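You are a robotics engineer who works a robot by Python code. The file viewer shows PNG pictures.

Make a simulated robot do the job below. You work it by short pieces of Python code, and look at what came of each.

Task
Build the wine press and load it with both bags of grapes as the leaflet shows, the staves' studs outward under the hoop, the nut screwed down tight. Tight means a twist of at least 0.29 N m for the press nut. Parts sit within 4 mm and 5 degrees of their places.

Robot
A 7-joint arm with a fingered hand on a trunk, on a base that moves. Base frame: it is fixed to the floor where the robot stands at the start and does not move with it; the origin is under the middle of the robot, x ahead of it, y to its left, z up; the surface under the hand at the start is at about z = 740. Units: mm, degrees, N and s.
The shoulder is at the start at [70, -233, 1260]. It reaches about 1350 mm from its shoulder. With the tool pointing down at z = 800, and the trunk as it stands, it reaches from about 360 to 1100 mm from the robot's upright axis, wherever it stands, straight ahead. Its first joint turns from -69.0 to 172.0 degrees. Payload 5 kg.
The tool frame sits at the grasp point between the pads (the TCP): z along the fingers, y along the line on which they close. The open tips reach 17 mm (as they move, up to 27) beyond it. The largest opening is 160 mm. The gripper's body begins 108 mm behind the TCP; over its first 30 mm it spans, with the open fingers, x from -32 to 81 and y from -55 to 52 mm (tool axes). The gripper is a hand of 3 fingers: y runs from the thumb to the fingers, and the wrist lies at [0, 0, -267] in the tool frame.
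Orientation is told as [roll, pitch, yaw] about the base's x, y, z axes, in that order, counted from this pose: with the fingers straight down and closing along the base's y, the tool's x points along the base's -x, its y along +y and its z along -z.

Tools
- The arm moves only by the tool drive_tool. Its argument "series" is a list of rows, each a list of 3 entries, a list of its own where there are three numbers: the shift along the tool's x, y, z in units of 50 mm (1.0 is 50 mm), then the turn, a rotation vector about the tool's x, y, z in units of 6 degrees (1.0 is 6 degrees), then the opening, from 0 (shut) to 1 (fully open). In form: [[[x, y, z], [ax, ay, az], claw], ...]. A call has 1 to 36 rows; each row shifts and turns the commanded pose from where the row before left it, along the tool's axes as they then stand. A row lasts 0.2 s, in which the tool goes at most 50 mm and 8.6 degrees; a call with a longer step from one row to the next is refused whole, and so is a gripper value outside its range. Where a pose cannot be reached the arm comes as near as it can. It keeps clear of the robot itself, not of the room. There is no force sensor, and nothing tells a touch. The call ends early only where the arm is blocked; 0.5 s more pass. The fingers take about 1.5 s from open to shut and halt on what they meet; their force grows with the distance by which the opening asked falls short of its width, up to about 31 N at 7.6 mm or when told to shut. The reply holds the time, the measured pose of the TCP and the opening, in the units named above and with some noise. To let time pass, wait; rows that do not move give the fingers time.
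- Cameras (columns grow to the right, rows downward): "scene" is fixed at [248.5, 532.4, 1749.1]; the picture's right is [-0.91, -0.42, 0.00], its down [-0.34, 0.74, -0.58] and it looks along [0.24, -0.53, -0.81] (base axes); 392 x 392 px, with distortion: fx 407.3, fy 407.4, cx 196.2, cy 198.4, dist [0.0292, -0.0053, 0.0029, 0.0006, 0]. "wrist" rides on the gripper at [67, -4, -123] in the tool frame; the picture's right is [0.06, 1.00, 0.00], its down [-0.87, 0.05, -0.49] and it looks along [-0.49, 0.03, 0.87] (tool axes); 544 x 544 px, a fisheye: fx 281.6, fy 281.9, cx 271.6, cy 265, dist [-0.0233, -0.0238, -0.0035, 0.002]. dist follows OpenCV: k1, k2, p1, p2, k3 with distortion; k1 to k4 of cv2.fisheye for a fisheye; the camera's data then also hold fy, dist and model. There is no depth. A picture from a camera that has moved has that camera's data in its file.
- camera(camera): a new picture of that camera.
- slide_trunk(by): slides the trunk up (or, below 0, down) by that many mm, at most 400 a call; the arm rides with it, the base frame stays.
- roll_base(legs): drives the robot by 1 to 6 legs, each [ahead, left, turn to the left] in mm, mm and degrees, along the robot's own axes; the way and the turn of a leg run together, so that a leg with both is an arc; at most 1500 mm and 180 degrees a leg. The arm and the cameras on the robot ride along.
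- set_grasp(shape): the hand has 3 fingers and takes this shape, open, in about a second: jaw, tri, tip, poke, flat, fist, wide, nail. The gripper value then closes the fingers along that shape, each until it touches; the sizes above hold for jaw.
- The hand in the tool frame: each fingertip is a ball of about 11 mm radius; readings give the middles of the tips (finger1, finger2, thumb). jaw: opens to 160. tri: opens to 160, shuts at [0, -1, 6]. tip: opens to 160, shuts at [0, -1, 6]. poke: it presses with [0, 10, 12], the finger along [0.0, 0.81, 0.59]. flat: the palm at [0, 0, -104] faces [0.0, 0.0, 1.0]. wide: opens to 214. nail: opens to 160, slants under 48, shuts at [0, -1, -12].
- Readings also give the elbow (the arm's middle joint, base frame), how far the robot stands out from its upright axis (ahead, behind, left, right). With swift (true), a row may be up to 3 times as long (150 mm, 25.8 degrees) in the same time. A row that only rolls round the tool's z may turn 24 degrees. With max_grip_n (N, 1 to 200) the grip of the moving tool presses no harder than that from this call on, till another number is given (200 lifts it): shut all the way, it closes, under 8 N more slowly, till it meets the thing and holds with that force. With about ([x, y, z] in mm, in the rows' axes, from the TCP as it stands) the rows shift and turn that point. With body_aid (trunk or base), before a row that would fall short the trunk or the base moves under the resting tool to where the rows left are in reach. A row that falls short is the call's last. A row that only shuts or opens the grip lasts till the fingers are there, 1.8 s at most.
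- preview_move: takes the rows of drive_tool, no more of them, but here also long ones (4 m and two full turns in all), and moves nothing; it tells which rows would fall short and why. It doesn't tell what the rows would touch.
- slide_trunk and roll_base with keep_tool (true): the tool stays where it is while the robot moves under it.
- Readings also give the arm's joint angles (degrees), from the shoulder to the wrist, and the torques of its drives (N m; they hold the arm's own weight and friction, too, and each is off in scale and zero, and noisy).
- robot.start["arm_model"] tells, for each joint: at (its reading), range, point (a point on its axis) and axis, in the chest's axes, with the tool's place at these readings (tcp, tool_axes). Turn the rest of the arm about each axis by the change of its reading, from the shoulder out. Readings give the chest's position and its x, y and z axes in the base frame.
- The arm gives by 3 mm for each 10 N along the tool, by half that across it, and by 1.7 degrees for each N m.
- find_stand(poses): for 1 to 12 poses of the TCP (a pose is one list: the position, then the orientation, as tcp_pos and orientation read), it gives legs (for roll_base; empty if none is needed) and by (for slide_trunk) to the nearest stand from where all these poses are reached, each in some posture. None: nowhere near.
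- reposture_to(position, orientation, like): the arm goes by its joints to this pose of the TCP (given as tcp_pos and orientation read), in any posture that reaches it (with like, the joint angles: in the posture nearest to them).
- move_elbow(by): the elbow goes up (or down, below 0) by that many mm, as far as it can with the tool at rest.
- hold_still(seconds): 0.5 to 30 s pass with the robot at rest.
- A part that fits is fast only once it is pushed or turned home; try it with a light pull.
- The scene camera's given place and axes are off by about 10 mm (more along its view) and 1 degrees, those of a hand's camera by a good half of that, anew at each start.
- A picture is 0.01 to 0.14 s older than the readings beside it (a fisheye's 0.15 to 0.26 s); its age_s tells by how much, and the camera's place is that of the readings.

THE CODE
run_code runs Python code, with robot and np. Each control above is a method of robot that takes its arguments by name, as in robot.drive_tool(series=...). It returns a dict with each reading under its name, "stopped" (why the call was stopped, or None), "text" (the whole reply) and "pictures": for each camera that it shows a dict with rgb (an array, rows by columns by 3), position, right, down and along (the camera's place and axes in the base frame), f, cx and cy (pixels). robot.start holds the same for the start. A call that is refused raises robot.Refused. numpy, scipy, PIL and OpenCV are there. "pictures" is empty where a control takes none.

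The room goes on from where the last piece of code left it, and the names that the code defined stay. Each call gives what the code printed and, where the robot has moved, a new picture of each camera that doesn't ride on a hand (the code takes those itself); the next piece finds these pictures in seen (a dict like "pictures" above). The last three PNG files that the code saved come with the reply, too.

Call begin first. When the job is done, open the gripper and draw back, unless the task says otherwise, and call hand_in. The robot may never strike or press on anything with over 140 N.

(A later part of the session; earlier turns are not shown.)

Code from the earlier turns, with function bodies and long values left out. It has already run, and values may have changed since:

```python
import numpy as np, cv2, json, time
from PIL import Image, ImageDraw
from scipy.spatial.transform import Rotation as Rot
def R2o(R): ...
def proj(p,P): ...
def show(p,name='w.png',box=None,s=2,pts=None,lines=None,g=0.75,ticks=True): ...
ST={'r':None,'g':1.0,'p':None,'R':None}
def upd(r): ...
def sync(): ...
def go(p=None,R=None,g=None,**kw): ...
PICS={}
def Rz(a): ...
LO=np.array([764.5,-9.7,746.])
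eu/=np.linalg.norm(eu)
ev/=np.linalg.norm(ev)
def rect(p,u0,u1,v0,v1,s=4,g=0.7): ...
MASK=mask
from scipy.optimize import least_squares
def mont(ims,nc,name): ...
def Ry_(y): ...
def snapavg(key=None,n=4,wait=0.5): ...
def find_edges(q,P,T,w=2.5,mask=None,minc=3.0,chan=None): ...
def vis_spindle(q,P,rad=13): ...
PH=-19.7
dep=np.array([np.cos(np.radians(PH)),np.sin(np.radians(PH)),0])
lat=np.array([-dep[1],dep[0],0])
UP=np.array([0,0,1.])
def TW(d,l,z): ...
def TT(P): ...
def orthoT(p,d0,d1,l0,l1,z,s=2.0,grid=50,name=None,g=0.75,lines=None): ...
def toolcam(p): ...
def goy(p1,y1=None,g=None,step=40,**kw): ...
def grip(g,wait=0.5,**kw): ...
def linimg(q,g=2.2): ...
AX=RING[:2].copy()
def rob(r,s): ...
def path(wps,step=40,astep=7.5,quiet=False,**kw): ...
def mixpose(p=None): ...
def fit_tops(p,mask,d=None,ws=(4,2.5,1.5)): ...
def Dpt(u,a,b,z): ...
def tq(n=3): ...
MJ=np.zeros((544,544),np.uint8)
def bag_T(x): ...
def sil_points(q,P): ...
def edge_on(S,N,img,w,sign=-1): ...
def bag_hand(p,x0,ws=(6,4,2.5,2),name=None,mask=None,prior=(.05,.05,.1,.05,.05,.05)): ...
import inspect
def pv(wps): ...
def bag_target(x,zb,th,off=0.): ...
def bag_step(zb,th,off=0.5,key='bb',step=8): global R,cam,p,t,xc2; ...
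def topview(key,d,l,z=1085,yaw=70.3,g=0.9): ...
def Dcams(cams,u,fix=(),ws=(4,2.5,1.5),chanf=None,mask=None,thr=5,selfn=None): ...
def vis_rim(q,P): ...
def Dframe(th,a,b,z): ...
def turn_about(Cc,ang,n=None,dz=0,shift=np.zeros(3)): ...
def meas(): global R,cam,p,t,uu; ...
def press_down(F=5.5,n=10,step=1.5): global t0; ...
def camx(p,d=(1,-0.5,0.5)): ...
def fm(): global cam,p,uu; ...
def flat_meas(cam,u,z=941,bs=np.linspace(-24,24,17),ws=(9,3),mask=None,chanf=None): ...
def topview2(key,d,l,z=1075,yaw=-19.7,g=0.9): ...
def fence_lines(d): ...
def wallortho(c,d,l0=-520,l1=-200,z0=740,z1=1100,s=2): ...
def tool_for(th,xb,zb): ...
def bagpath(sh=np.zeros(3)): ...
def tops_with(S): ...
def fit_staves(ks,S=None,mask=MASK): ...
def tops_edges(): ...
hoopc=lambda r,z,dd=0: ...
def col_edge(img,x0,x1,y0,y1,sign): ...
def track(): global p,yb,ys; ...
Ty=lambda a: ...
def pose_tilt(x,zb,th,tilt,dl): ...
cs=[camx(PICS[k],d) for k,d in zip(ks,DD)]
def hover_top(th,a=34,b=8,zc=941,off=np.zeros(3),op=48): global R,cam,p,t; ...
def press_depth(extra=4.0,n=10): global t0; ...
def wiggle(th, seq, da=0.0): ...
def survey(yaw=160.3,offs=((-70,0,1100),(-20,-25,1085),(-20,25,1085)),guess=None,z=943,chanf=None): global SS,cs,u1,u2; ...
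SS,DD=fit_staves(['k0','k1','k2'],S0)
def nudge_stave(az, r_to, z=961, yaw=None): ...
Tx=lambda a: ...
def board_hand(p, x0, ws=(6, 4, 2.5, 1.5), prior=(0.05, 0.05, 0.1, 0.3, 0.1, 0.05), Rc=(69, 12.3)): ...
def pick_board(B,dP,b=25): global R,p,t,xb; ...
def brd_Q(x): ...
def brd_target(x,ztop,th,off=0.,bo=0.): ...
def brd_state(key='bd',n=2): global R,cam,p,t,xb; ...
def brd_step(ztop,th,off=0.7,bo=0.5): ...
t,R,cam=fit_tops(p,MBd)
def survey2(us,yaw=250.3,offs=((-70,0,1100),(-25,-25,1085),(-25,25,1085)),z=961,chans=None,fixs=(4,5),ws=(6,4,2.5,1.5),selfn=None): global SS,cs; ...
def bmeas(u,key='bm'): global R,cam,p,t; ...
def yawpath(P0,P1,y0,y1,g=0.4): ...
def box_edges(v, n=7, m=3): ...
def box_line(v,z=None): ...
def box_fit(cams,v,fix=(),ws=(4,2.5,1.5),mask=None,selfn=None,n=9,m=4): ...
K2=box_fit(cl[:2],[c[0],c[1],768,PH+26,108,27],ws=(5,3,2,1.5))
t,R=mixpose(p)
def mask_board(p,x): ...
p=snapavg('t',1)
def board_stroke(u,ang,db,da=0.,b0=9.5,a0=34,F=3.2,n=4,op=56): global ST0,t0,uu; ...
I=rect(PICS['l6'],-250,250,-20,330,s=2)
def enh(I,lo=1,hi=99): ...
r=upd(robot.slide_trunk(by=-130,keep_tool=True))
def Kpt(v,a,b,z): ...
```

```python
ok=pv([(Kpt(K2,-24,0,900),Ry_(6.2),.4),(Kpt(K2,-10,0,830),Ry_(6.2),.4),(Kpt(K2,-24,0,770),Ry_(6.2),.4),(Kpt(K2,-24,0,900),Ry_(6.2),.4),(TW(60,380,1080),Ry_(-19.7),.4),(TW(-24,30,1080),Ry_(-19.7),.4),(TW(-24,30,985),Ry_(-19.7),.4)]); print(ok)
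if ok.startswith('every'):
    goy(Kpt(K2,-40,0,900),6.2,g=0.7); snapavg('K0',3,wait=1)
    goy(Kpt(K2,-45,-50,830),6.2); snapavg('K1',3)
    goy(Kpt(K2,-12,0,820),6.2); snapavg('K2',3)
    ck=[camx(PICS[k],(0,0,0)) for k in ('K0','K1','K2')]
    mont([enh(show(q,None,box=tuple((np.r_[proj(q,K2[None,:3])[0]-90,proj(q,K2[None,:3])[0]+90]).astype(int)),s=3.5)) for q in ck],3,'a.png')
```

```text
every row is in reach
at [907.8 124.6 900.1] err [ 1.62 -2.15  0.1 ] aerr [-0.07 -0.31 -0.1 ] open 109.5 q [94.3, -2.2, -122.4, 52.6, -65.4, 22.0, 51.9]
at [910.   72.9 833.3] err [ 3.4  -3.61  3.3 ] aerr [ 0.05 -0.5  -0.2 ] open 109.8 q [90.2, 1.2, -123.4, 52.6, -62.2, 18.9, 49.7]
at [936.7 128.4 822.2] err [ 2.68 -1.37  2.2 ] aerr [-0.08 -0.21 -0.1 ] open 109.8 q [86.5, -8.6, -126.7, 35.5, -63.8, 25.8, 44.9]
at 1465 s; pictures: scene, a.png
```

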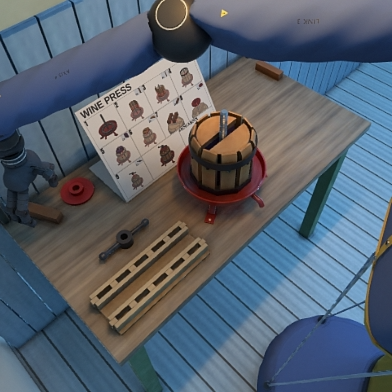

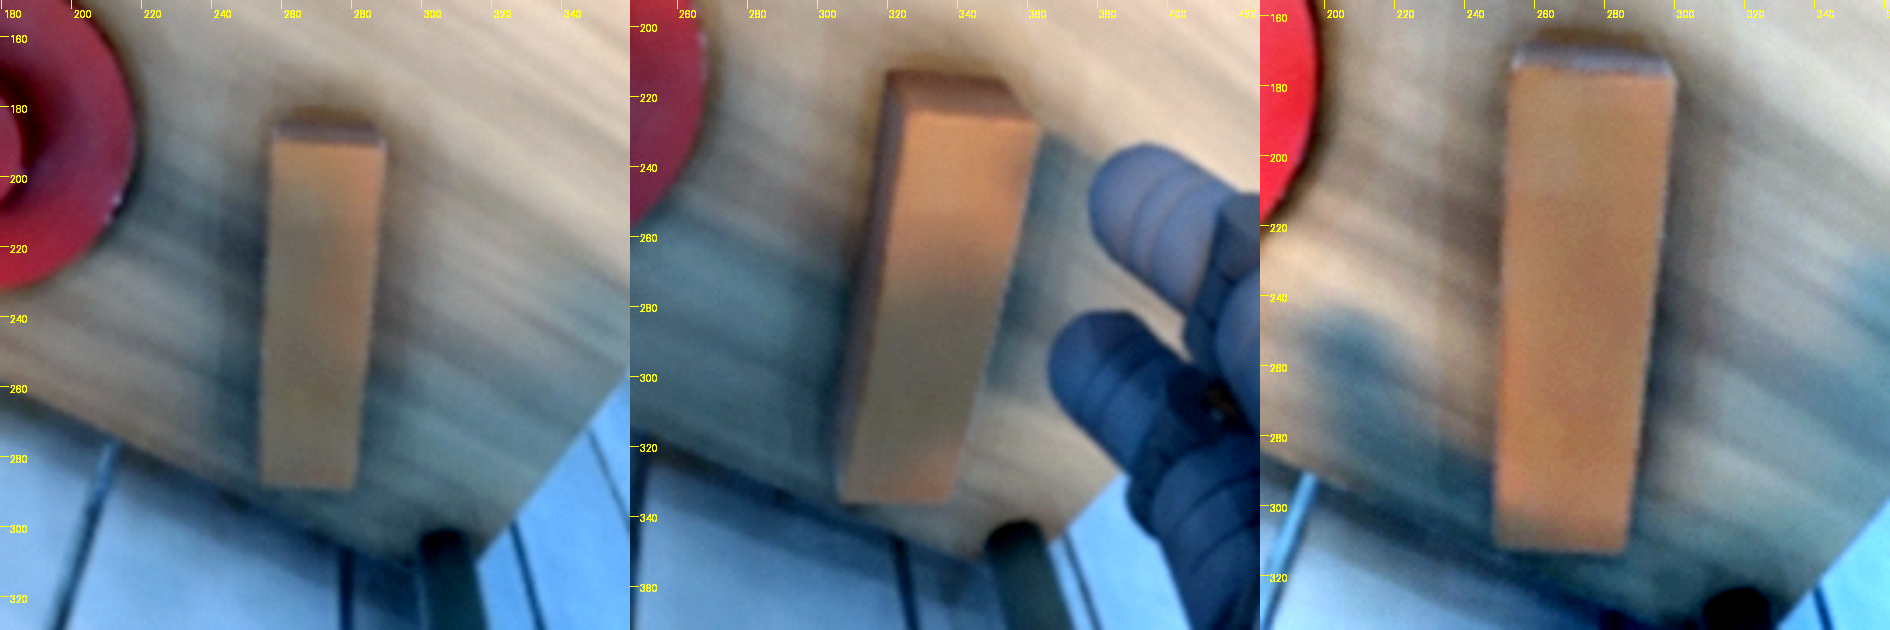

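```python
v=K2.copy(); v[2]=769; v[4]=106; v[5]=29; v[:2]+=(Rz(v[3])@[2,0,0])[:2]
K2=box_fit(ck,v,ws=(3,2,1.5))
mont([enh(show(q,None,box=tuple((np.r_[proj(q,K2[None,:3])[0]-90,proj(q,K2[None,:3])[0]+90]).astype(int)),s=3.5,lines=[box_line(K2),box_line(K2,740)[16:24]])) for q in ck],3,'a.png')
```

```text
box [284.47 444.04 767.32] th 25.69 L,W [105.93  29.77] med 0.22 [18, 13, 21]
at 1465 s; pictures: a.png
```

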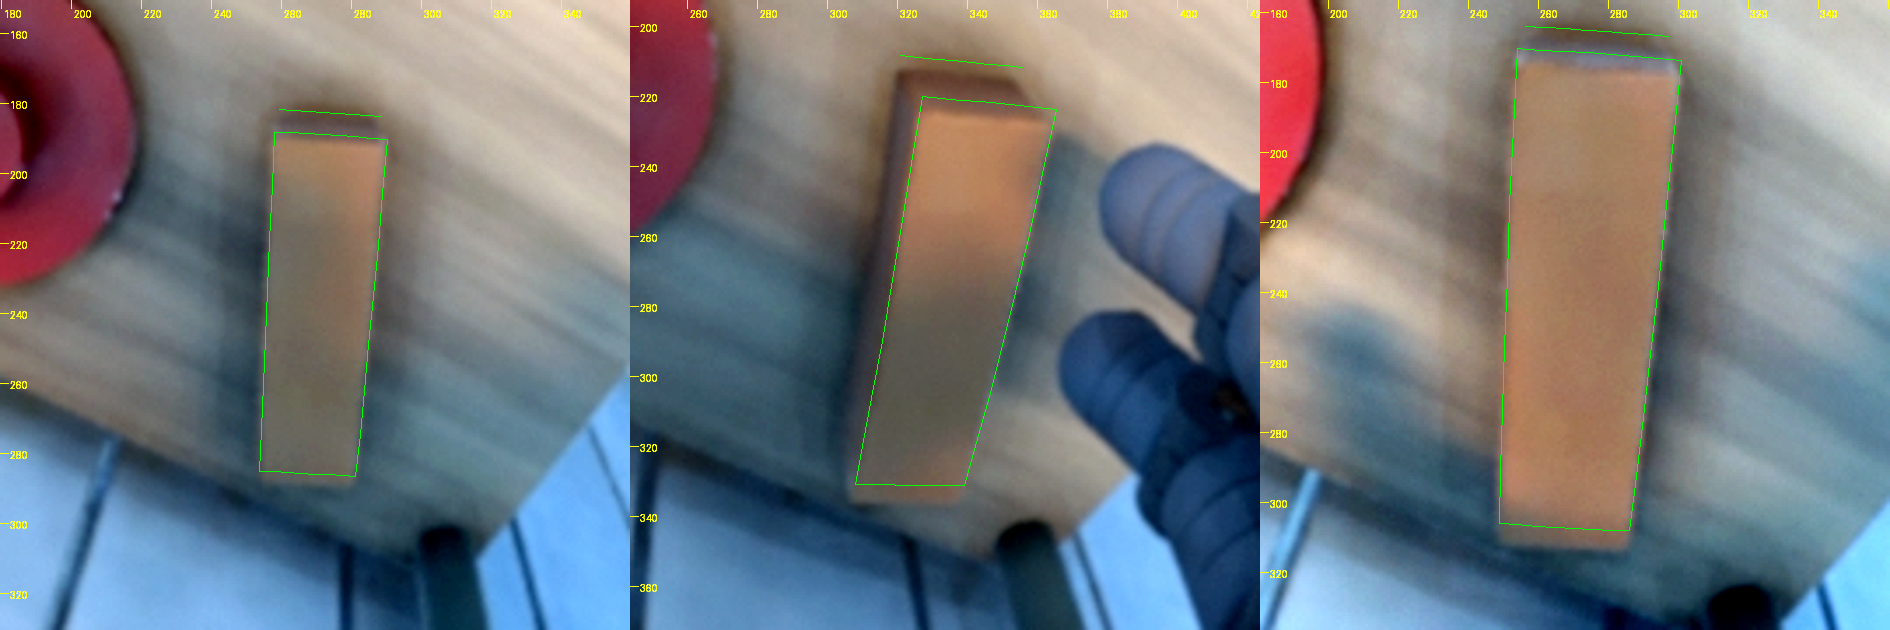

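```python
v=K2.copy(); v[2]=769; v[4]=108; v[5]=30; v[:2]+=(Rz(v[3])@[3,0,0])[:2]
K2=box_fit(ck,v,ws=(3,2,1.5))
for q in ck: box_fit([q],K2,fix=(2,),ws=(2.5,1.5))
mont([enh(show(q,None,box=tuple((np.r_[proj(q,K2[None,:3])[0]-90,proj(q,K2[None,:3])[0]+90]).astype(int)),s=3.5,lines=[box_line(K2),box_line(K2,740)[16:24]])) for q in ck],3,'a.png')
```

```text
box [288.05 445.39 768.58] th 25.58 L,W [108.12  29.74] med 0.28 [26, 16, 24]
box [286.8  444.67 768.58] th 25.54 L,W [107.7   29.59] med 0.16 [26]
box [288.37 445.83 768.58] th 26.37 L,W [108.64  29.42] med 0.06 [17]
box [287.93 445.42 768.58] th 25.48 L,W [108.37  30.12] med 0.15 [24]
at 1465 s; pictures: a.png
```

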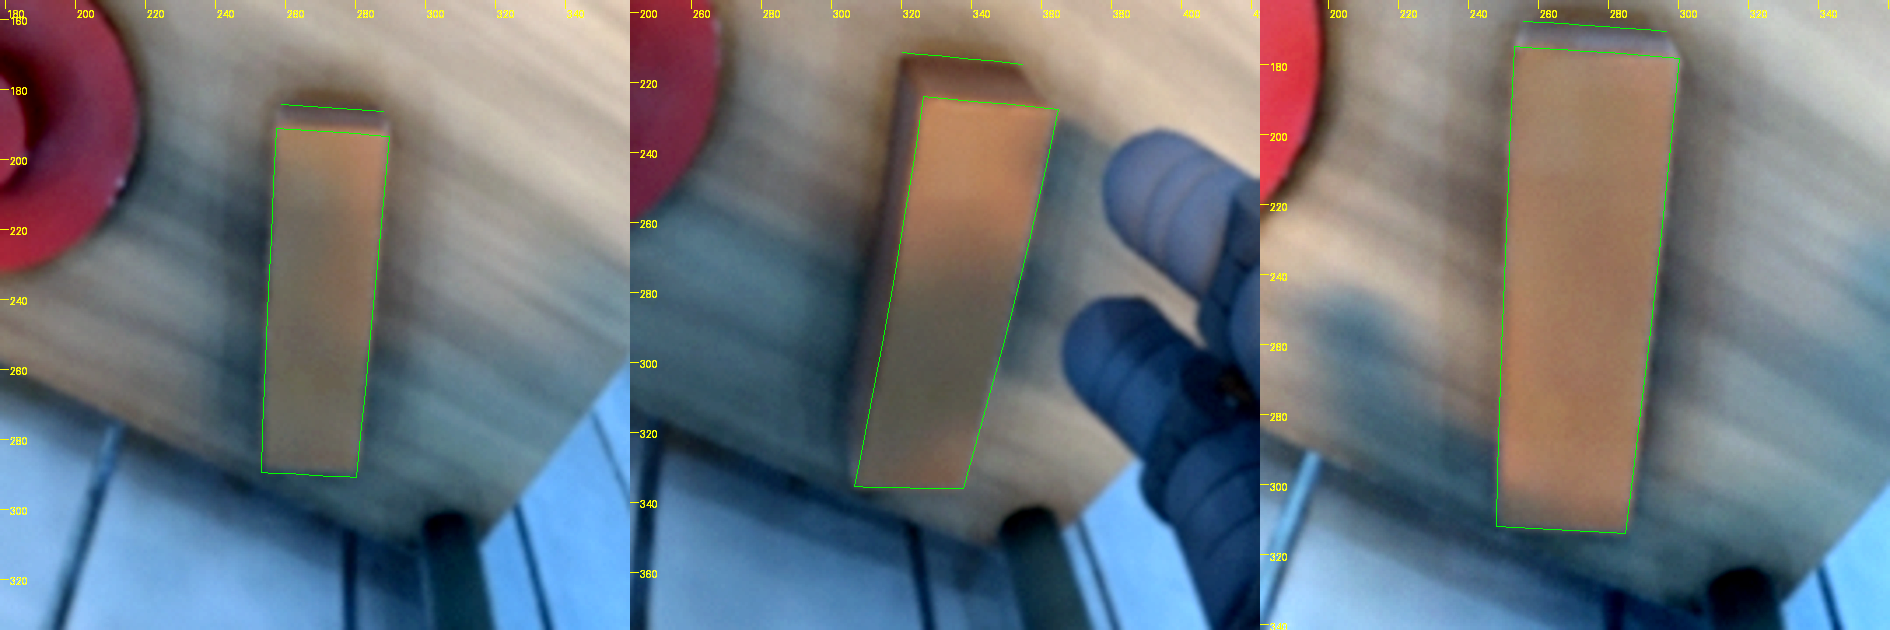

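```python
QK=np.diag([1.,-1,-1])
def blk_Q(x): return Rot.from_rotvec(x[3:6],degrees=True).as_matrix()@QK
def blk_hand(p,x0,ws=(4,2.5,1.5),prior=(.05,.05,.15,.5,.15,.05),LW=(108,29.8)):
    q=toolcam(p); L=linimg(p); x=np.array(x0,float); x0=x.copy(); P0,T0=box_edges([0,0,0,0,*LW],n=21,m=7)
    def PT(y): Q=blk_Q(y); return y[:3]+P0@Q.T,T0@Q.T
    for w in ws:
        P,T=PT(x); e,n,ok,g=find_edges(q,P,T,w,np.ones_like(MASK),4,chan=L)
        side=np.abs(T0[:,0])>.5
        ok&=~(side&(P[:,1]<0)&(P[:,0]>-24)&(P[:,0]<14))&~(side&(P[:,1]>0)&(P[:,0]>-42)&(P[:,0]<29))
        s=least_squares(lambda y:np.r_[rob(np.sum((proj(q,PT(y)[0])-e)*n,1)[ok],.5),(y-x0)*prior],x); x=s.x
    print('block',x,'n',ok.sum(),'med',np.median(np.abs(s.fun)).round(2))
    return x,enh(show(q,None,box=(200,150,350,380),s=3.3,pts=PT(x)[0][ok]),0.2,99.5)
def pick_block(K,yw,ax=25,zt=766.5):
    global xk,p,t,R
    Rg=Ry_(yw)@Tx(-1.0); Pg=np.array([K[0],K[1],zt])+Ry_(yw)@[ax,0,0]
    goy(Pg+UP*50,yw,g=46/160,quiet=True); grip(46/160)
    p=snapavg('t',2); t,R=mixpose(p); dP=t-ST['p']
    Kn=box_fit([camx(p,(0,0,0))],K,fix=(2,4,5),mask=MJ); Pg=np.array([Kn[0],Kn[1],zt])+Ry_(yw)@[ax,0,0]
    go(Pg+UP*30-dP,Rg,step=10,quiet=True); go(Pg-dP,Rg,step=8,quiet=True)
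    p=snapavg('ka',2); t,R=mixpose(p); print(t-Pg)
    xe=np.r_[R.T@(Kn[:3]-t),1,0,0]; print('expected',xe)
    xk,I=blk_hand(p,xe)
    grip(34/160,max_grip_n=14); grip(21/160)
    p=snapavg('kb',2); xk,I1=blk_hand(p,xk)
    go(ST['p']+UP*30,step=6,quiet=True)
    p=snapavg('kc',2); xk,I2=blk_hand(p,xk); print(ST['r']['opening'])
    mont([I,I1,I2],3,'a.png')
pick_block(K2,K2[3])
```

```text
open 44.6 [[14.6, 33.4, 6.4], [-14.9, 32.3, 7.3], [-0.1, -34.8, 5.0]] None
box [287.43 445.69 768.58] th 25.76 L,W [108.12  29.75] med 0.16 [23]
[ 0.45 -0.75 -0.95]
expected [-24.65   0.74  -2.85   1.     0.     0.  ]
block [-24.9   -1.01  -4.33   0.89   1.22  -0.2 ] n 21 med 0.12
open 34.9 [[14.7, 28.5, 6.0], [-15.2, 26.6, 6.5], [0.3, -28.7, 5.0]] None
open 27.8 [[14.7, 23.1, 6.0], [-15.1, 23.0, 5.6], [-0.1, -23.9, 4.0]] None
block [-24.2    0.02  -5.98   0.73   1.96   0.87] n 16 med 0.14
block [-24.33   1.31  -5.99   0.8    1.92  -0.07] n 9 med 0.05
27.8
at 1476 s; pictures: scene, a.png
```

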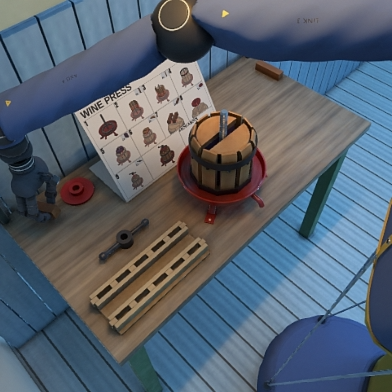

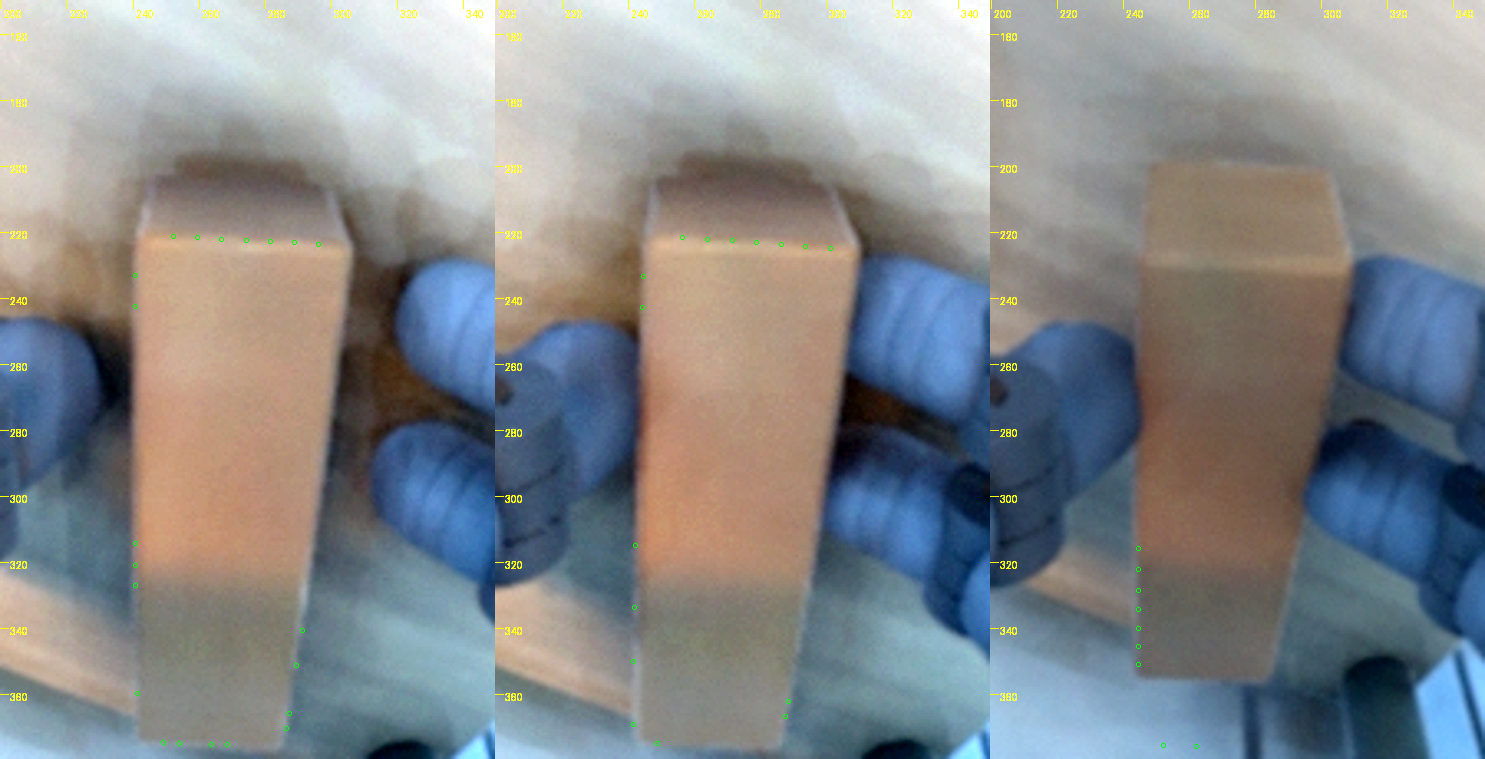

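```python
for ty in (10,14,18):
    x,I=blk_hand(PICS['kc'],[-24,0.5,0,0.8,ty,0.5],ws=(6,4,2.5,1.5))
p=snapavg('kd',2,wait=2); x,I2=blk_hand(p,x); print(ST['r']['opening'],ST['r']['fingertips'])
mont([I,I2],2,'a.png')
```

```text
block [-25.77   0.74   2.17   0.69  13.19   0.75] n 19 med 0.16
block [-24.93   0.86   0.79   0.65  13.75   0.83] n 18 med 0.13
block [-23.54   0.91  -1.35   0.57  14.54   0.64] n 17 med 0.12
block [-23.67   0.58  -1.25   0.88  14.67  -0.01] n 20 med 0.13
27.8 [[14.7, 23.1, 6.0], [-15.1, 23.0, 5.6], [-0.1, -23.9, 4.0]]
at 1478 s; pictures: scene, a.png
```

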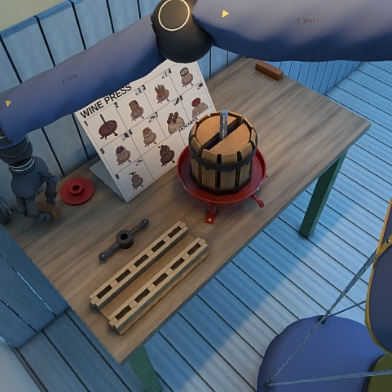

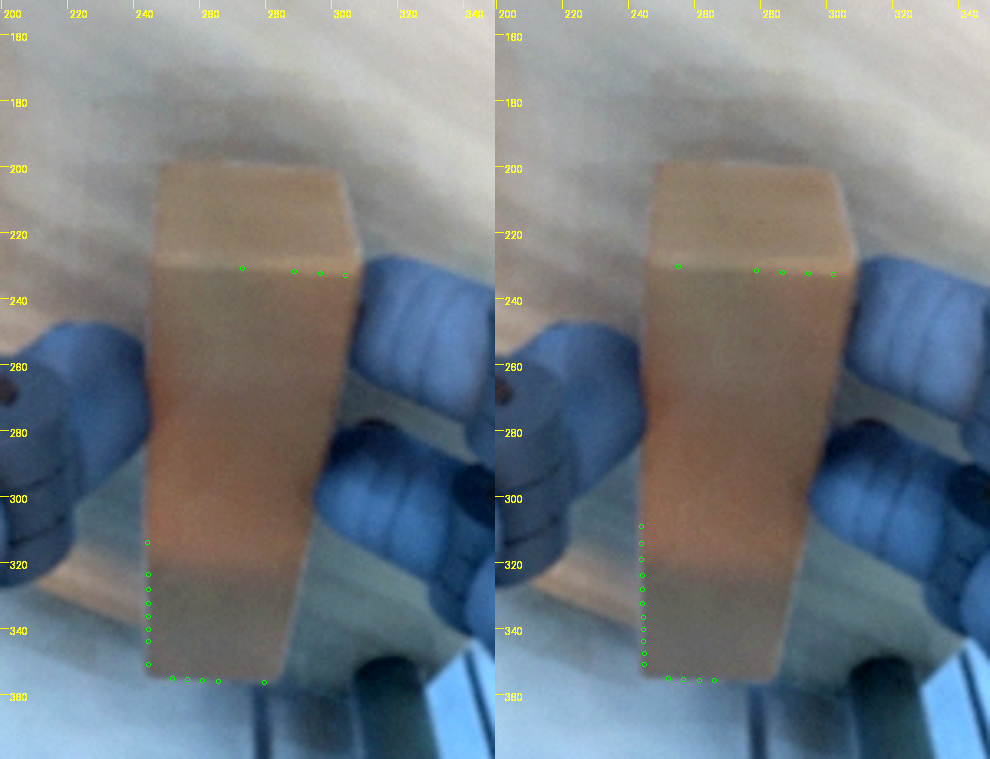

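```python
go(ST['p']-UP*29,step=4)
p=snapavg('kd',2); x,I=blk_hand(p,[-24.5,0.5,-4,0.8,3,0.5],ws=(6,4,2.5,1.5))
grip(40/160,max_grip_n=200)
go(ST['p']-UP*2,step=4)
grip(32/160); grip(20/160)
p=snapavg('kb',2); xk,I1=blk_hand(p,[-24.5,0.5,-6,0.8,1,0.5],ws=(6,4,2.5,1.5))
go(ST['p']+UP*25,step=5,quiet=True)
p=snapavg('kc',2); xk,I2=blk_hand(p,xk,ws=(6,4,2.5,1.5)); print(ST['r']['opening'],ST['r']['fingertips'])
mont([I,I1,I2],3,'a.png')
```

```text
at [927.9 130.4 769.4] err [ 2.   -0.24  1.82] aerr [ 0.25 -0.48  0.32] open 28.2 q [82.5, -8.8, -127.5, 33.5, -60.2, 24.9, 45.0]
block [-23.3   -0.23  -4.98   0.88   2.42   1.04] n 12 med 0.07
open 41.3 [[15.1, 30.0, 6.0], [-14.8, 29.7, 5.9], [0.1, -31.5, 4.4]] None
at [928.6 129.4 767. ] err [ 2.7  -1.24  1.42] aerr [ 0.22 -0.18  0.22] open 41.3 q [82.3, -9.0, -127.7, 32.9, -60.2, 25.3, 44.8]
open 31.9 [[15.3, 25.0, 5.3], [-15.1, 24.6, 6.2], [-0.3, -28.1, 4.1]] None
open 28.3 [[15.1, 23.2, 5.3], [-15.1, 22.5, 5.8], [-0.2, -23.0, 3.2]] None
block [-26.09   0.66  -4.52   0.6    1.47   0.08] n 25 med 0.1
block [-26.37   0.81  -4.26   0.97   1.8    0.44] n 22 med 0.16
28.3 [[15.1, 23.2, 5.3], [-15.1, 22.5, 5.8], [-0.2, -23.0, 3.2]]
at 1489 s; pictures: scene, a.png
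```

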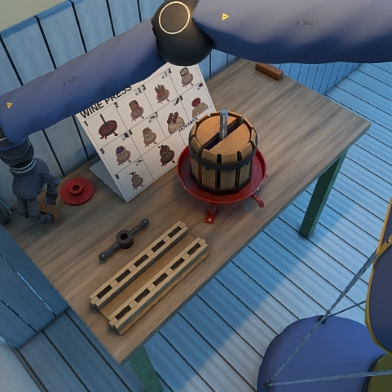

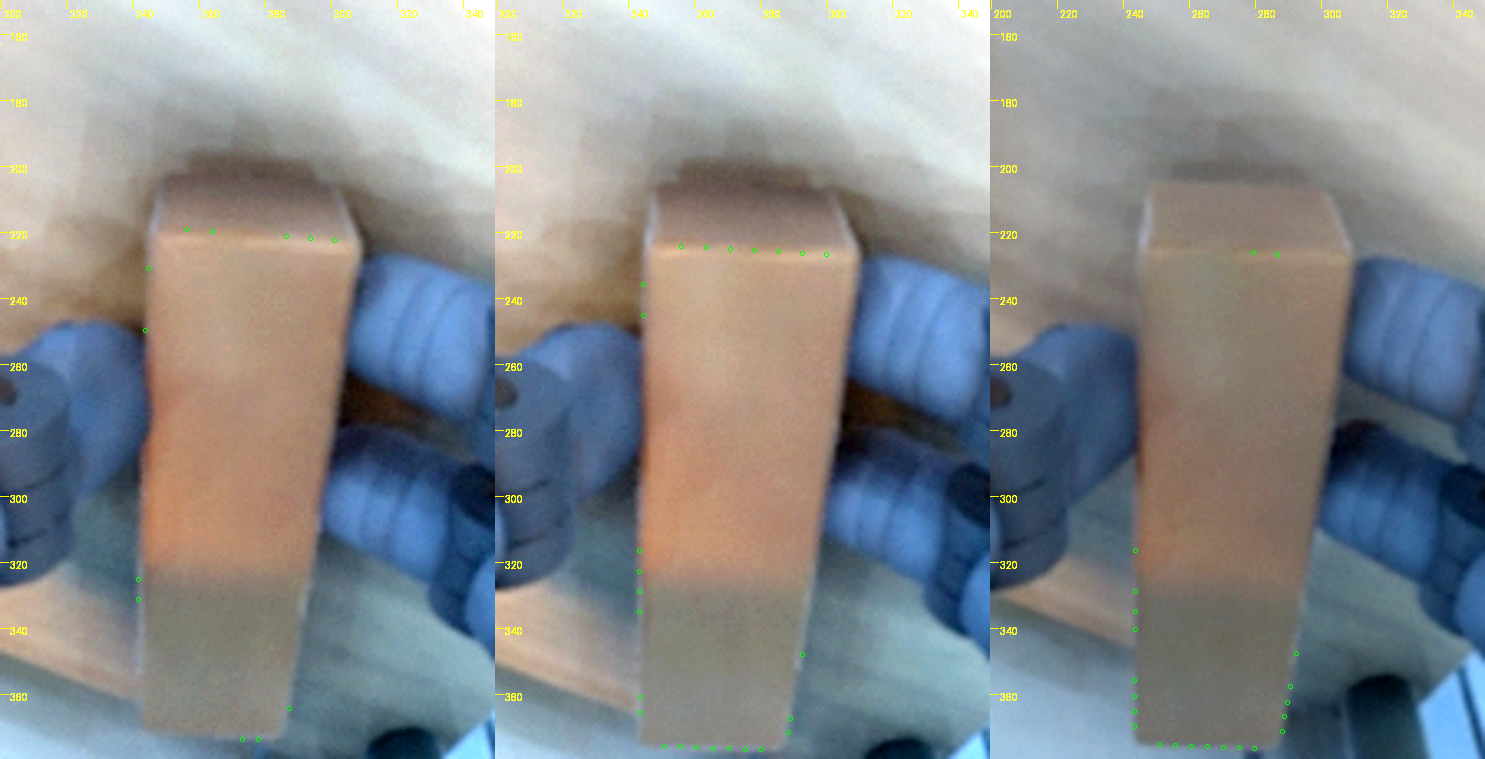

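```python
pb=PICS['kb']; tb,Rb=mixpose(pb); print(tb, Rot.from_matrix(Rb.T@Ry_(K2[3])).as_rotvec(degrees=True))
xa,_=blk_hand(pb,[-26,0.6,-3,0.8,0,0.1],prior=(.05,.05,.1,5,5,.05),ws=(3,2,1.5))
xk,I=blk_hand(PICS['kc'],xa+[0,0,0,0,0.4,0],prior=(.05,.05,.5,5,1,.05),ws=(3,2,1.5))
g=ST['g']; y0=ST['yaw']
go(ST['p']+UP*100,step=15); goy(TW(150,400,1000),y0,step=25); goy(TW(20,300,1085),-19.7,step=25)
def blk_target(x,l,ztop,yaw,d=0.):
    Qw=Ry_(yaw)@QK; R=Qw@blk_Q(x).T; return TW(d,l,ztop)-R@x[:3],R
def mask_blk(p,x):
    M=MASK.copy(); q=toolcam(p); Q=blk_Q(x); L=box_line([0,0,0,0,108,30])
    uv=proj(q,np.r_[x[:3]+L@Q.T,x[:3]+(L-[0,0,30])@Q.T]); B_=np.zeros_like(M); cv2.fillConvexPoly(B_,cv2.convexHull(uv.astype(np.int32)),1)
    M[cv2.dilate(B_,np.ones((9,9),np.uint8))>0]=0
    cv2.fillPoly(M,[np.array([(70,300),(160,250),(245,238),(245,330),(190,500),(70,500)])],0)
    cv2.fillPoly(M,[np.array([(300,220),(390,230),(490,300),(490,500),(330,500),(290,310)])],0); return M
def blk_state(key='ks',n=2):
    global p,t,R,cam,xk
    p=snapavg(key,n); xk,I2=blk_hand(p,xk,prior=(.1,.05,.5,5,1,.05),ws=(3,2,1.5)); t,R,cam=fit_tops(p,mask_blk(p,xk)); Qw=R@blk_Q(xk)
    print('TCP',TT(t),'centre',TT(t+R@xk[:3]),'yaw',round((np.degrees(np.arctan2(Qw[1,0],Qw[0,0]))-PH+90)%180-90,2),'normal',(Qw[:,2]@np.c_[dep,lat])*57.3,ST['r']['opening'])
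    print('tips',[TT(t+R@np.array(q)).round(1) for q in ST['r']['fingertips']],ST['r']['joint torques'])
    mont([show(cam,None,box=(90,80,420,410),s=2.3,pts=tops_edges()[0]),I2],2,'a.png')
Pt,Rt=blk_target(xk,32,1085,-19.7); print(TT(Pt),R2o(Rt))
ok=pv([(Pt,Rt,g),(Pt-UP*95,Rt,g)]); print(ok)
if ok.startswith('every'):
    go(Pt,Rt,step=25); blk_state()
```

```text
[929.05 129.42 765.97] [1.12 0.39 0.34]
block [-27.05   0.61  -3.2    0.8    0.01  -0.1 ] n 27 med 0.1
block [-27.4    0.71  -2.68   0.8    0.84   0.25] n 21 med 0.18
at [927.5 130.3 892. ] err [ 1.6  -0.34  1.42] aerr [ 0.14 -0.39  0.12] open 28.3 q [91.6, -4.1, -121.9, 45.6, -65.6, 23.2, 47.8]
at [805.8 133.1 999.4] err [-2.38 -2.24 -0.6 ] aerr [-0.08 -0.21  0.12] open 28.3 q [101.4, 6.5, -112.8, 77.1, -71.6, 15.2, 64.2]
at [ 649.7   82.  1086.5] err [-2.38 -3.02  1.5 ] aerr [-0.01 -0.32  0.3 ] open 28.4 q [111.5, 17.1, -111.0, 106.9, -70.4, 14.9, 107.6]
[ -27.35   31.21 1081.91] [  0.8   -0.84 -19.45]
every row is in reach
at [ 517.5 -154.  1081. ] err [ 0.61 -1.92 -0.91] aerr [-0.24 -0.09 -0.05] open 28.3 q [117.5, 44.2, -116.3, 133.1, -72.0, 8.4, 104.8]
block [-26.89   0.15  -3.81   0.8    0.57   0.56] n 31 med 0.15
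tops d [ 1.62 -0.18 -0.67] 47 0.15
TCP [ -24.34   29.26 1079.66] centre [   2.46   29.48 1084.  ] yaw -0.34 normal [-0.55  0.25] 28.3
tips [array([ -39.4,   52.5, 1074.3]), array([  -8.8,   51.2, 1075.4]), array([ -24.2,    5.2, 1075.2])] [26.6, -7.89, 19.74, -0.24, -0.09, 0.47, -0.48]
at 1500 s; pictures: scene, a.png
```

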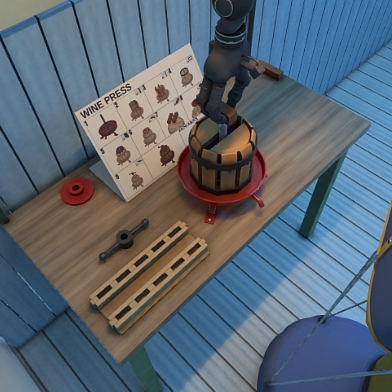

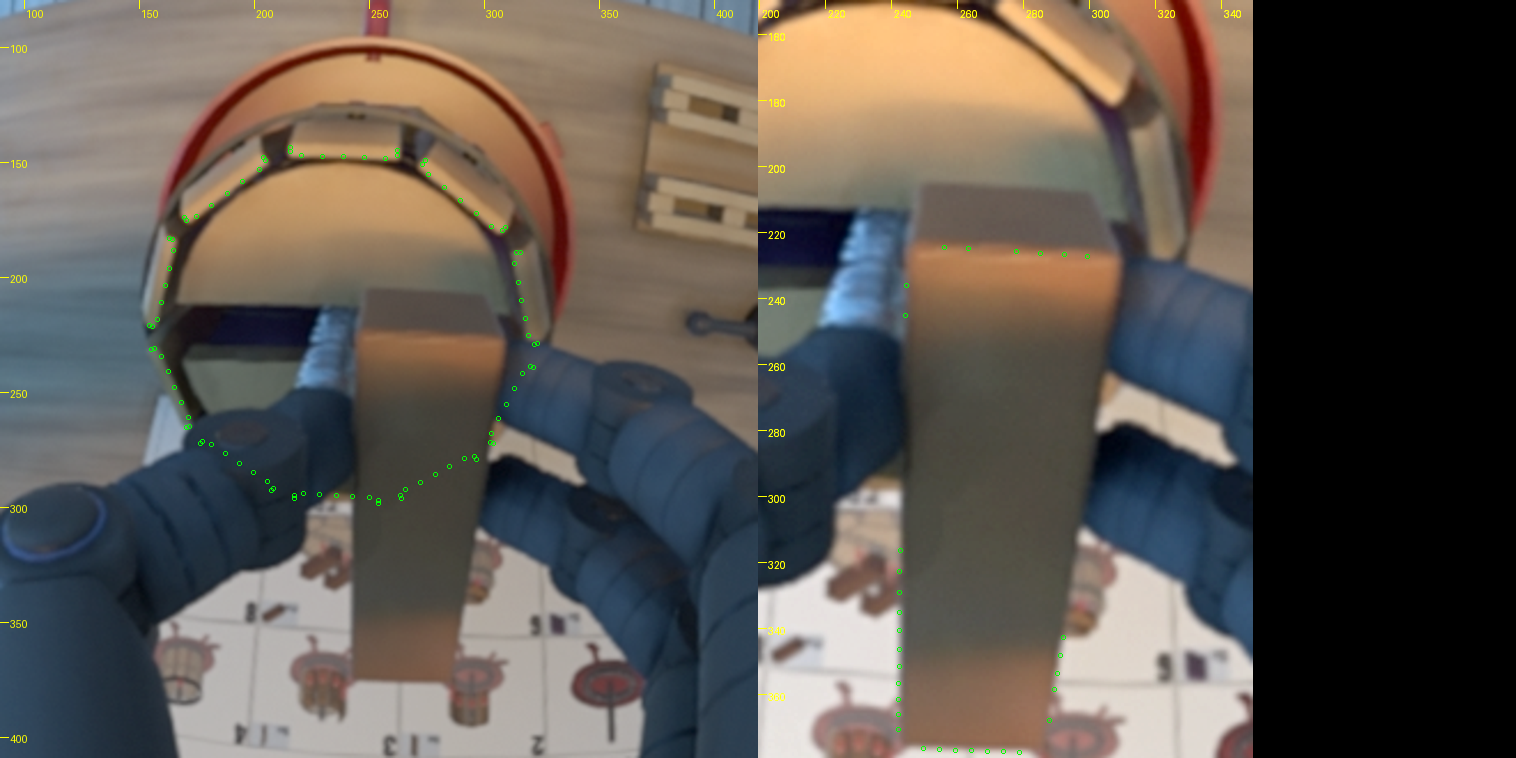

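```python
def blk_step(l,ztop,yaw,d=0.,step=8):
    dP=t-ST['p']; dR=R@ST['R'].T
    Pt,Rt=blk_target(xk,l,ztop,yaw,d); Pc=Pt-dP; P0=Pc.copy(); P0[2]=ST['p'][2]
    path([(P0,dR.T@Rt,ST['g'],3),(Pc,dR.T@Rt,ST['g'],step)],astep=2,quiet=True); blk_state()
blk_step(31,1025,-19.7,step=12)
blk_step(30.3,1004,-19.7)
blk_step(30.3,996,-19.7,step=4)
```

```text
block [-26.93   0.15  -3.69   0.8    0.59   0.57] n 32 med 0.17
tops d [ 0.21 -0.3   0.81] 34 0.17
TCP [ -28.64   28.88 1021.75] centre [  -1.75   29.36 1025.72] yaw 0.26 normal [ 0.01 -0.2 ] 28.3
tips [array([ -44. ,   52. , 1016.7]), array([ -13.4,   51. , 1017.5]), array([ -28.2,    4.9, 1017.1])] [27.25, -5.85, 19.76, 1.55, -0.1, 0.51, -0.48]
block [-26.89   0.12  -3.79   0.8    0.53   0.43] n 31 med 0.15
tops d [ 1.22 -0.2   0.45] 31 0.16
TCP [ -25.82   31.   1000.18] centre [   1.04   31.19 1004.2 ] yaw -0.13 normal [ 0.05 -0.18] 28.3
tips [array([-41. ,  54.2, 995.2]), array([-10.4,  53. , 995.9]), array([-25.7,   7. , 995.6])] [27.79, -5.27, 19.8, 2.07, -0.02, 0.54, -0.47]
block [-26.49   0.13  -4.25   0.81   0.26   0.48] n 32 med 0.22
tops d [ 0.23 -0.54  0.89] 30 0.2
TCP [-26.9   30.   992.64] centre [ -0.46  30.2  997.22] yaw -0.2 normal [-0.44  0.04] 27.7
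tips [array([-41.7,  52.2, 986.6]), array([-11.4,  51.9, 988.3]), array([-26.7,   6. , 988.1])] [28.15, -5.3, 19.87, 2.43, -0.12, 0.48, -0.48]
at 1505 s; pictures: scene, a.png
```

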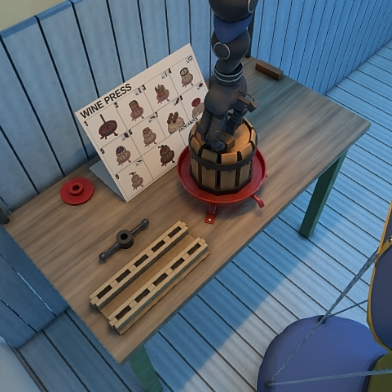

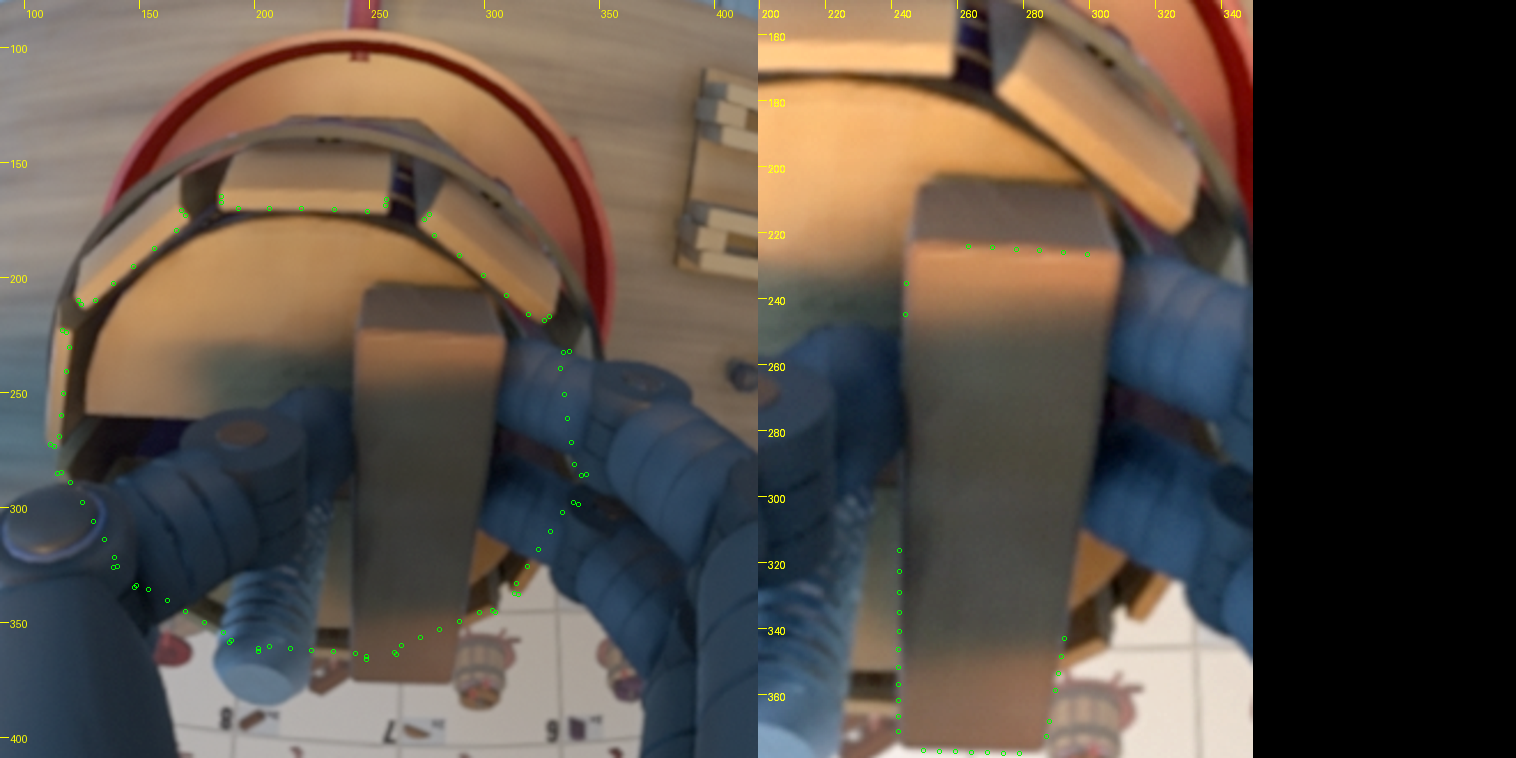

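```python
def set_down(nmax=10,step=1.0,thr=0.9):
    t0=tq(2)
    for i in range(nmax):
        go(ST['p']-UP*step,quiet=True); dt=tq(1)-t0
        if dt[2]<-thr or dt[0]<-thr*1.2: break
    print('down',(i+1)*step,dt.round(2))
go(ST['p']-UP*3+dep*0.3,quiet=True)
set_down(7)
blk_state()
grip(30/160); grip(38/160)
go(ST['p']+UP*15,step=4,quiet=True); go(ST['p']+UP*90,step=20,quiet=True)
def survey3(vs,yaw=-19.7,offs=((-70,0,1110),(-25,-25,1095),(-25,25,1095)),z=990):
    global SS,cs
    ks=[]
    for i,(x,y,zz) in enumerate(offs):
        P=np.array([AX[0],AX[1],0])+Ry_(yaw)@[x,y,0]; P[2]=zz
        goy(P,yaw,g=0.9,quiet=True); snapavg(f'k{i}',3,wait=0.8); ks.append(f'k{i}')
    S_,DD=fit_staves(ks,SS); cs=[camx(PICS[k],d) for k,d in zip(ks,DD)]
    vs=[box_fit(cs,v,fix=(4,5),selfn=vis_spindle,ws=(4,2.5,1.5)) for v in vs]
    return vs,[orthoT(c,-100,100,-100,100,z,s=3.2,grid=20,lines=[[TT(q) for q in box_line(v)] for v in vs]) for c in cs]
c=TW(0,30.3,990); KL=np.array([c[0],c[1],990,PH,108,29.8])
(KL,),ims=survey3([KL]); mont(ims,3,'b.png')
```

```text
down 6.0 [-1.11 -0.56 -1.48 -0.02  0.26 -0.02  0.02]
block [-26.87   0.05  -3.65   0.81   0.35   0.15] n 32 med 0.15
tops d [ 0.04 -0.77  0.84] 29 0.2
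TCP [-26.46  29.7  984.67] centre [  0.36  29.83 988.66] yaw 0.15 normal [-0.36 -0.12] 27.8
tips [array([-41.3,  51.9, 978.6]), array([-11. ,  51.7, 980.4]), array([-26.3,   5.7, 980.1])] [26.64, -5.01, 17.9, 2.36, 0.07, 0.41, -0.48]
open 29.5 [[14.7, 23.5, 5.4], [-15.5, 24.4, 5.8], [0.0, -25.9, 4.1]] None
open 38.2 [[15.0, 28.4, 6.8], [-15.3, 29.2, 5.7], [0.9, -30.8, 4.8]] None
az [72, 36, 0, -36, -72, -108, -144, -180, 144, 108]
dr [-0.7 -1.  -1.1 -1.1 -0.6 -0.4 -0.5 -0.1  0.  -0.1]
dt [ 0.7  0.4 -0.7 -0.8 -0.6 -0.3 -0.3 -0.2  0.7  0.4]
[[ 0.6  0.2 -2. ]
 [ 0.1  0.4 -1.9]
 [ 0.7  0.1 -1.3]] 0.12
box [ -1.51  30.41 987.22] th -0.04 L,W [108.   29.8] med 0.36 [20, 20, 19]
at 1523 s; pictures: scene, a.png, b.png
```

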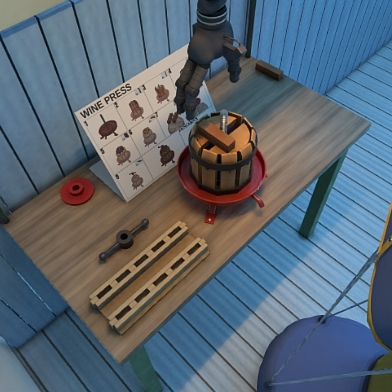

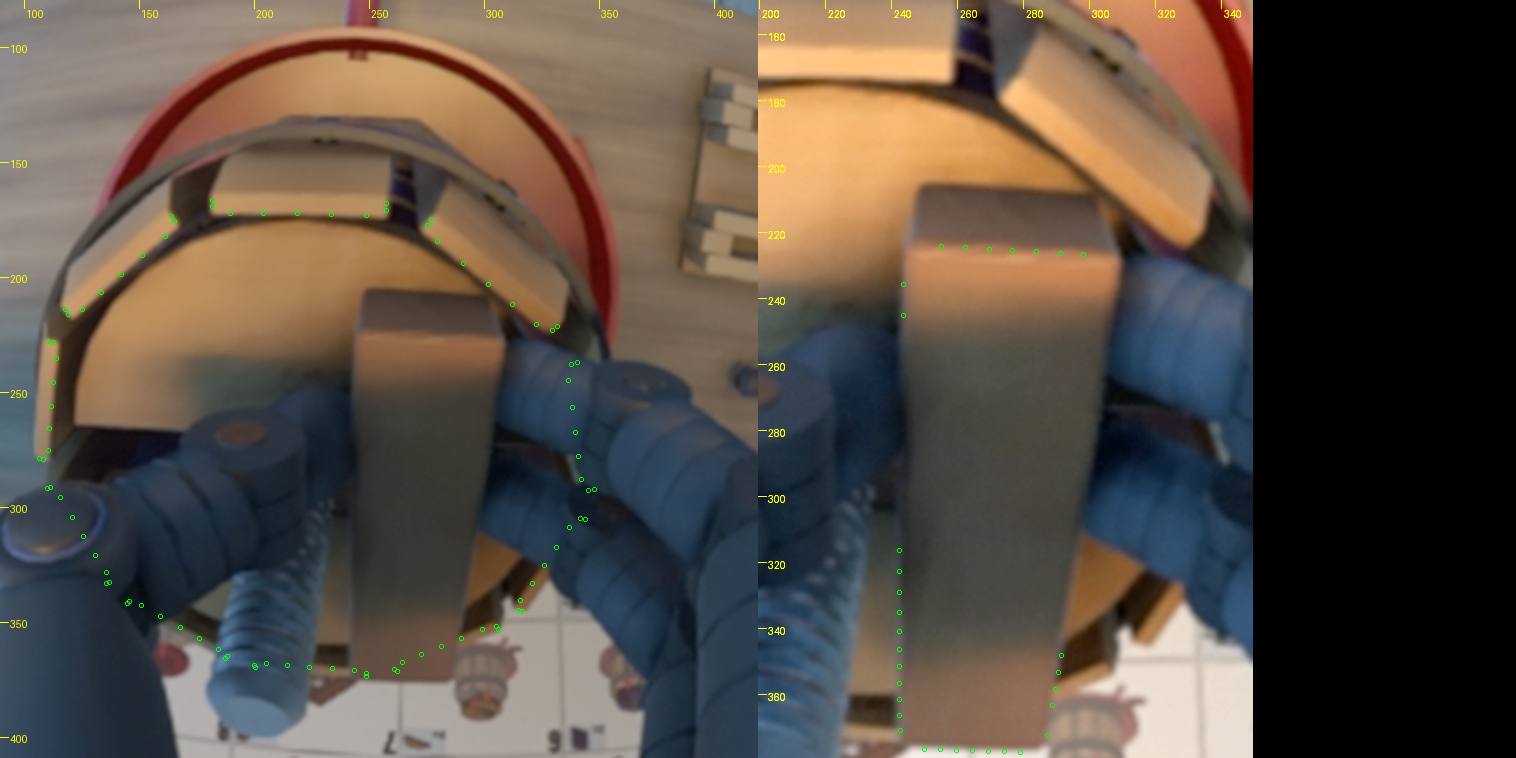

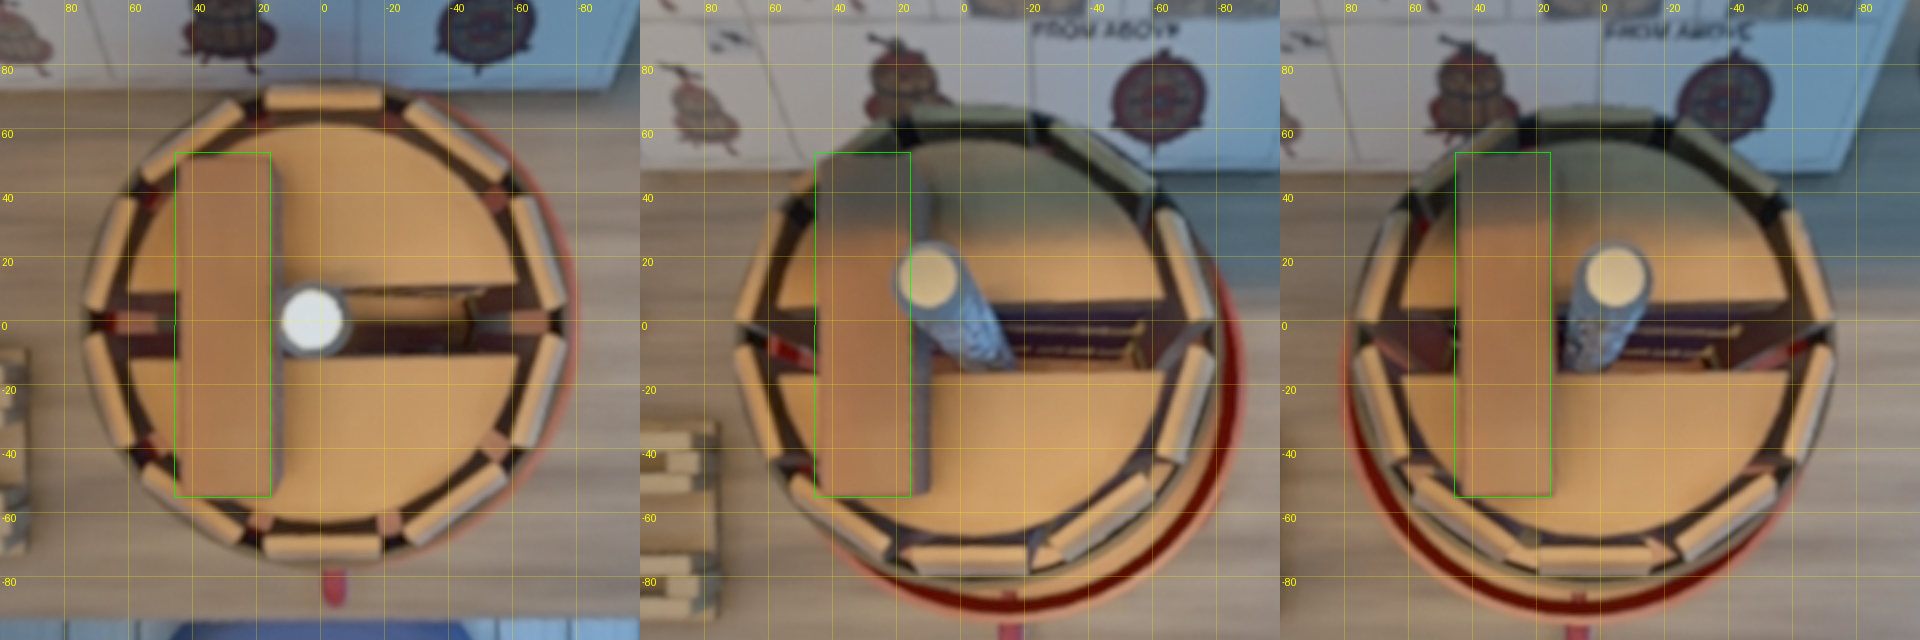

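```python
KLF=KL.copy()
w=yawpath(ST['p'],TW(100,-250,1100),ST['yaw'],70)+yawpath(TW(100,-250,1100),TW(190,-480,950),70,150)+[(TW(240,-500,766),Ry_(160),.3)]
print(pv(w))
w2=yawpath(ST['p'],TW(100,-250,1100),ST['yaw'],0)+yawpath(TW(100,-250,1100),TW(190,-480,950),0,-19)+[(TW(200,-500,766),Ry_(-19),.3)]
print(pv(w2))
goy(TW(100,-250,1100),40,quiet=True); goy(TW(190,-440,950),70.3); p=snapavg('K0',3)
orthoT(camx(p,(0,0,0)),100,380,-600,-380,768,s=3,name='a.png')
```

```text
every row is in reach
every row is in reach
at [ 562.1 -671.8  948.8] err [-0.58 -2.82 -1.2 ] aerr [ 0.28 -0.1   0.1 ] open 142.8 q [113.9, 78.7, -128.0, 94.8, -75.0, 3.1, -55.9]
at 1528 s; pictures: scene, a.png
```

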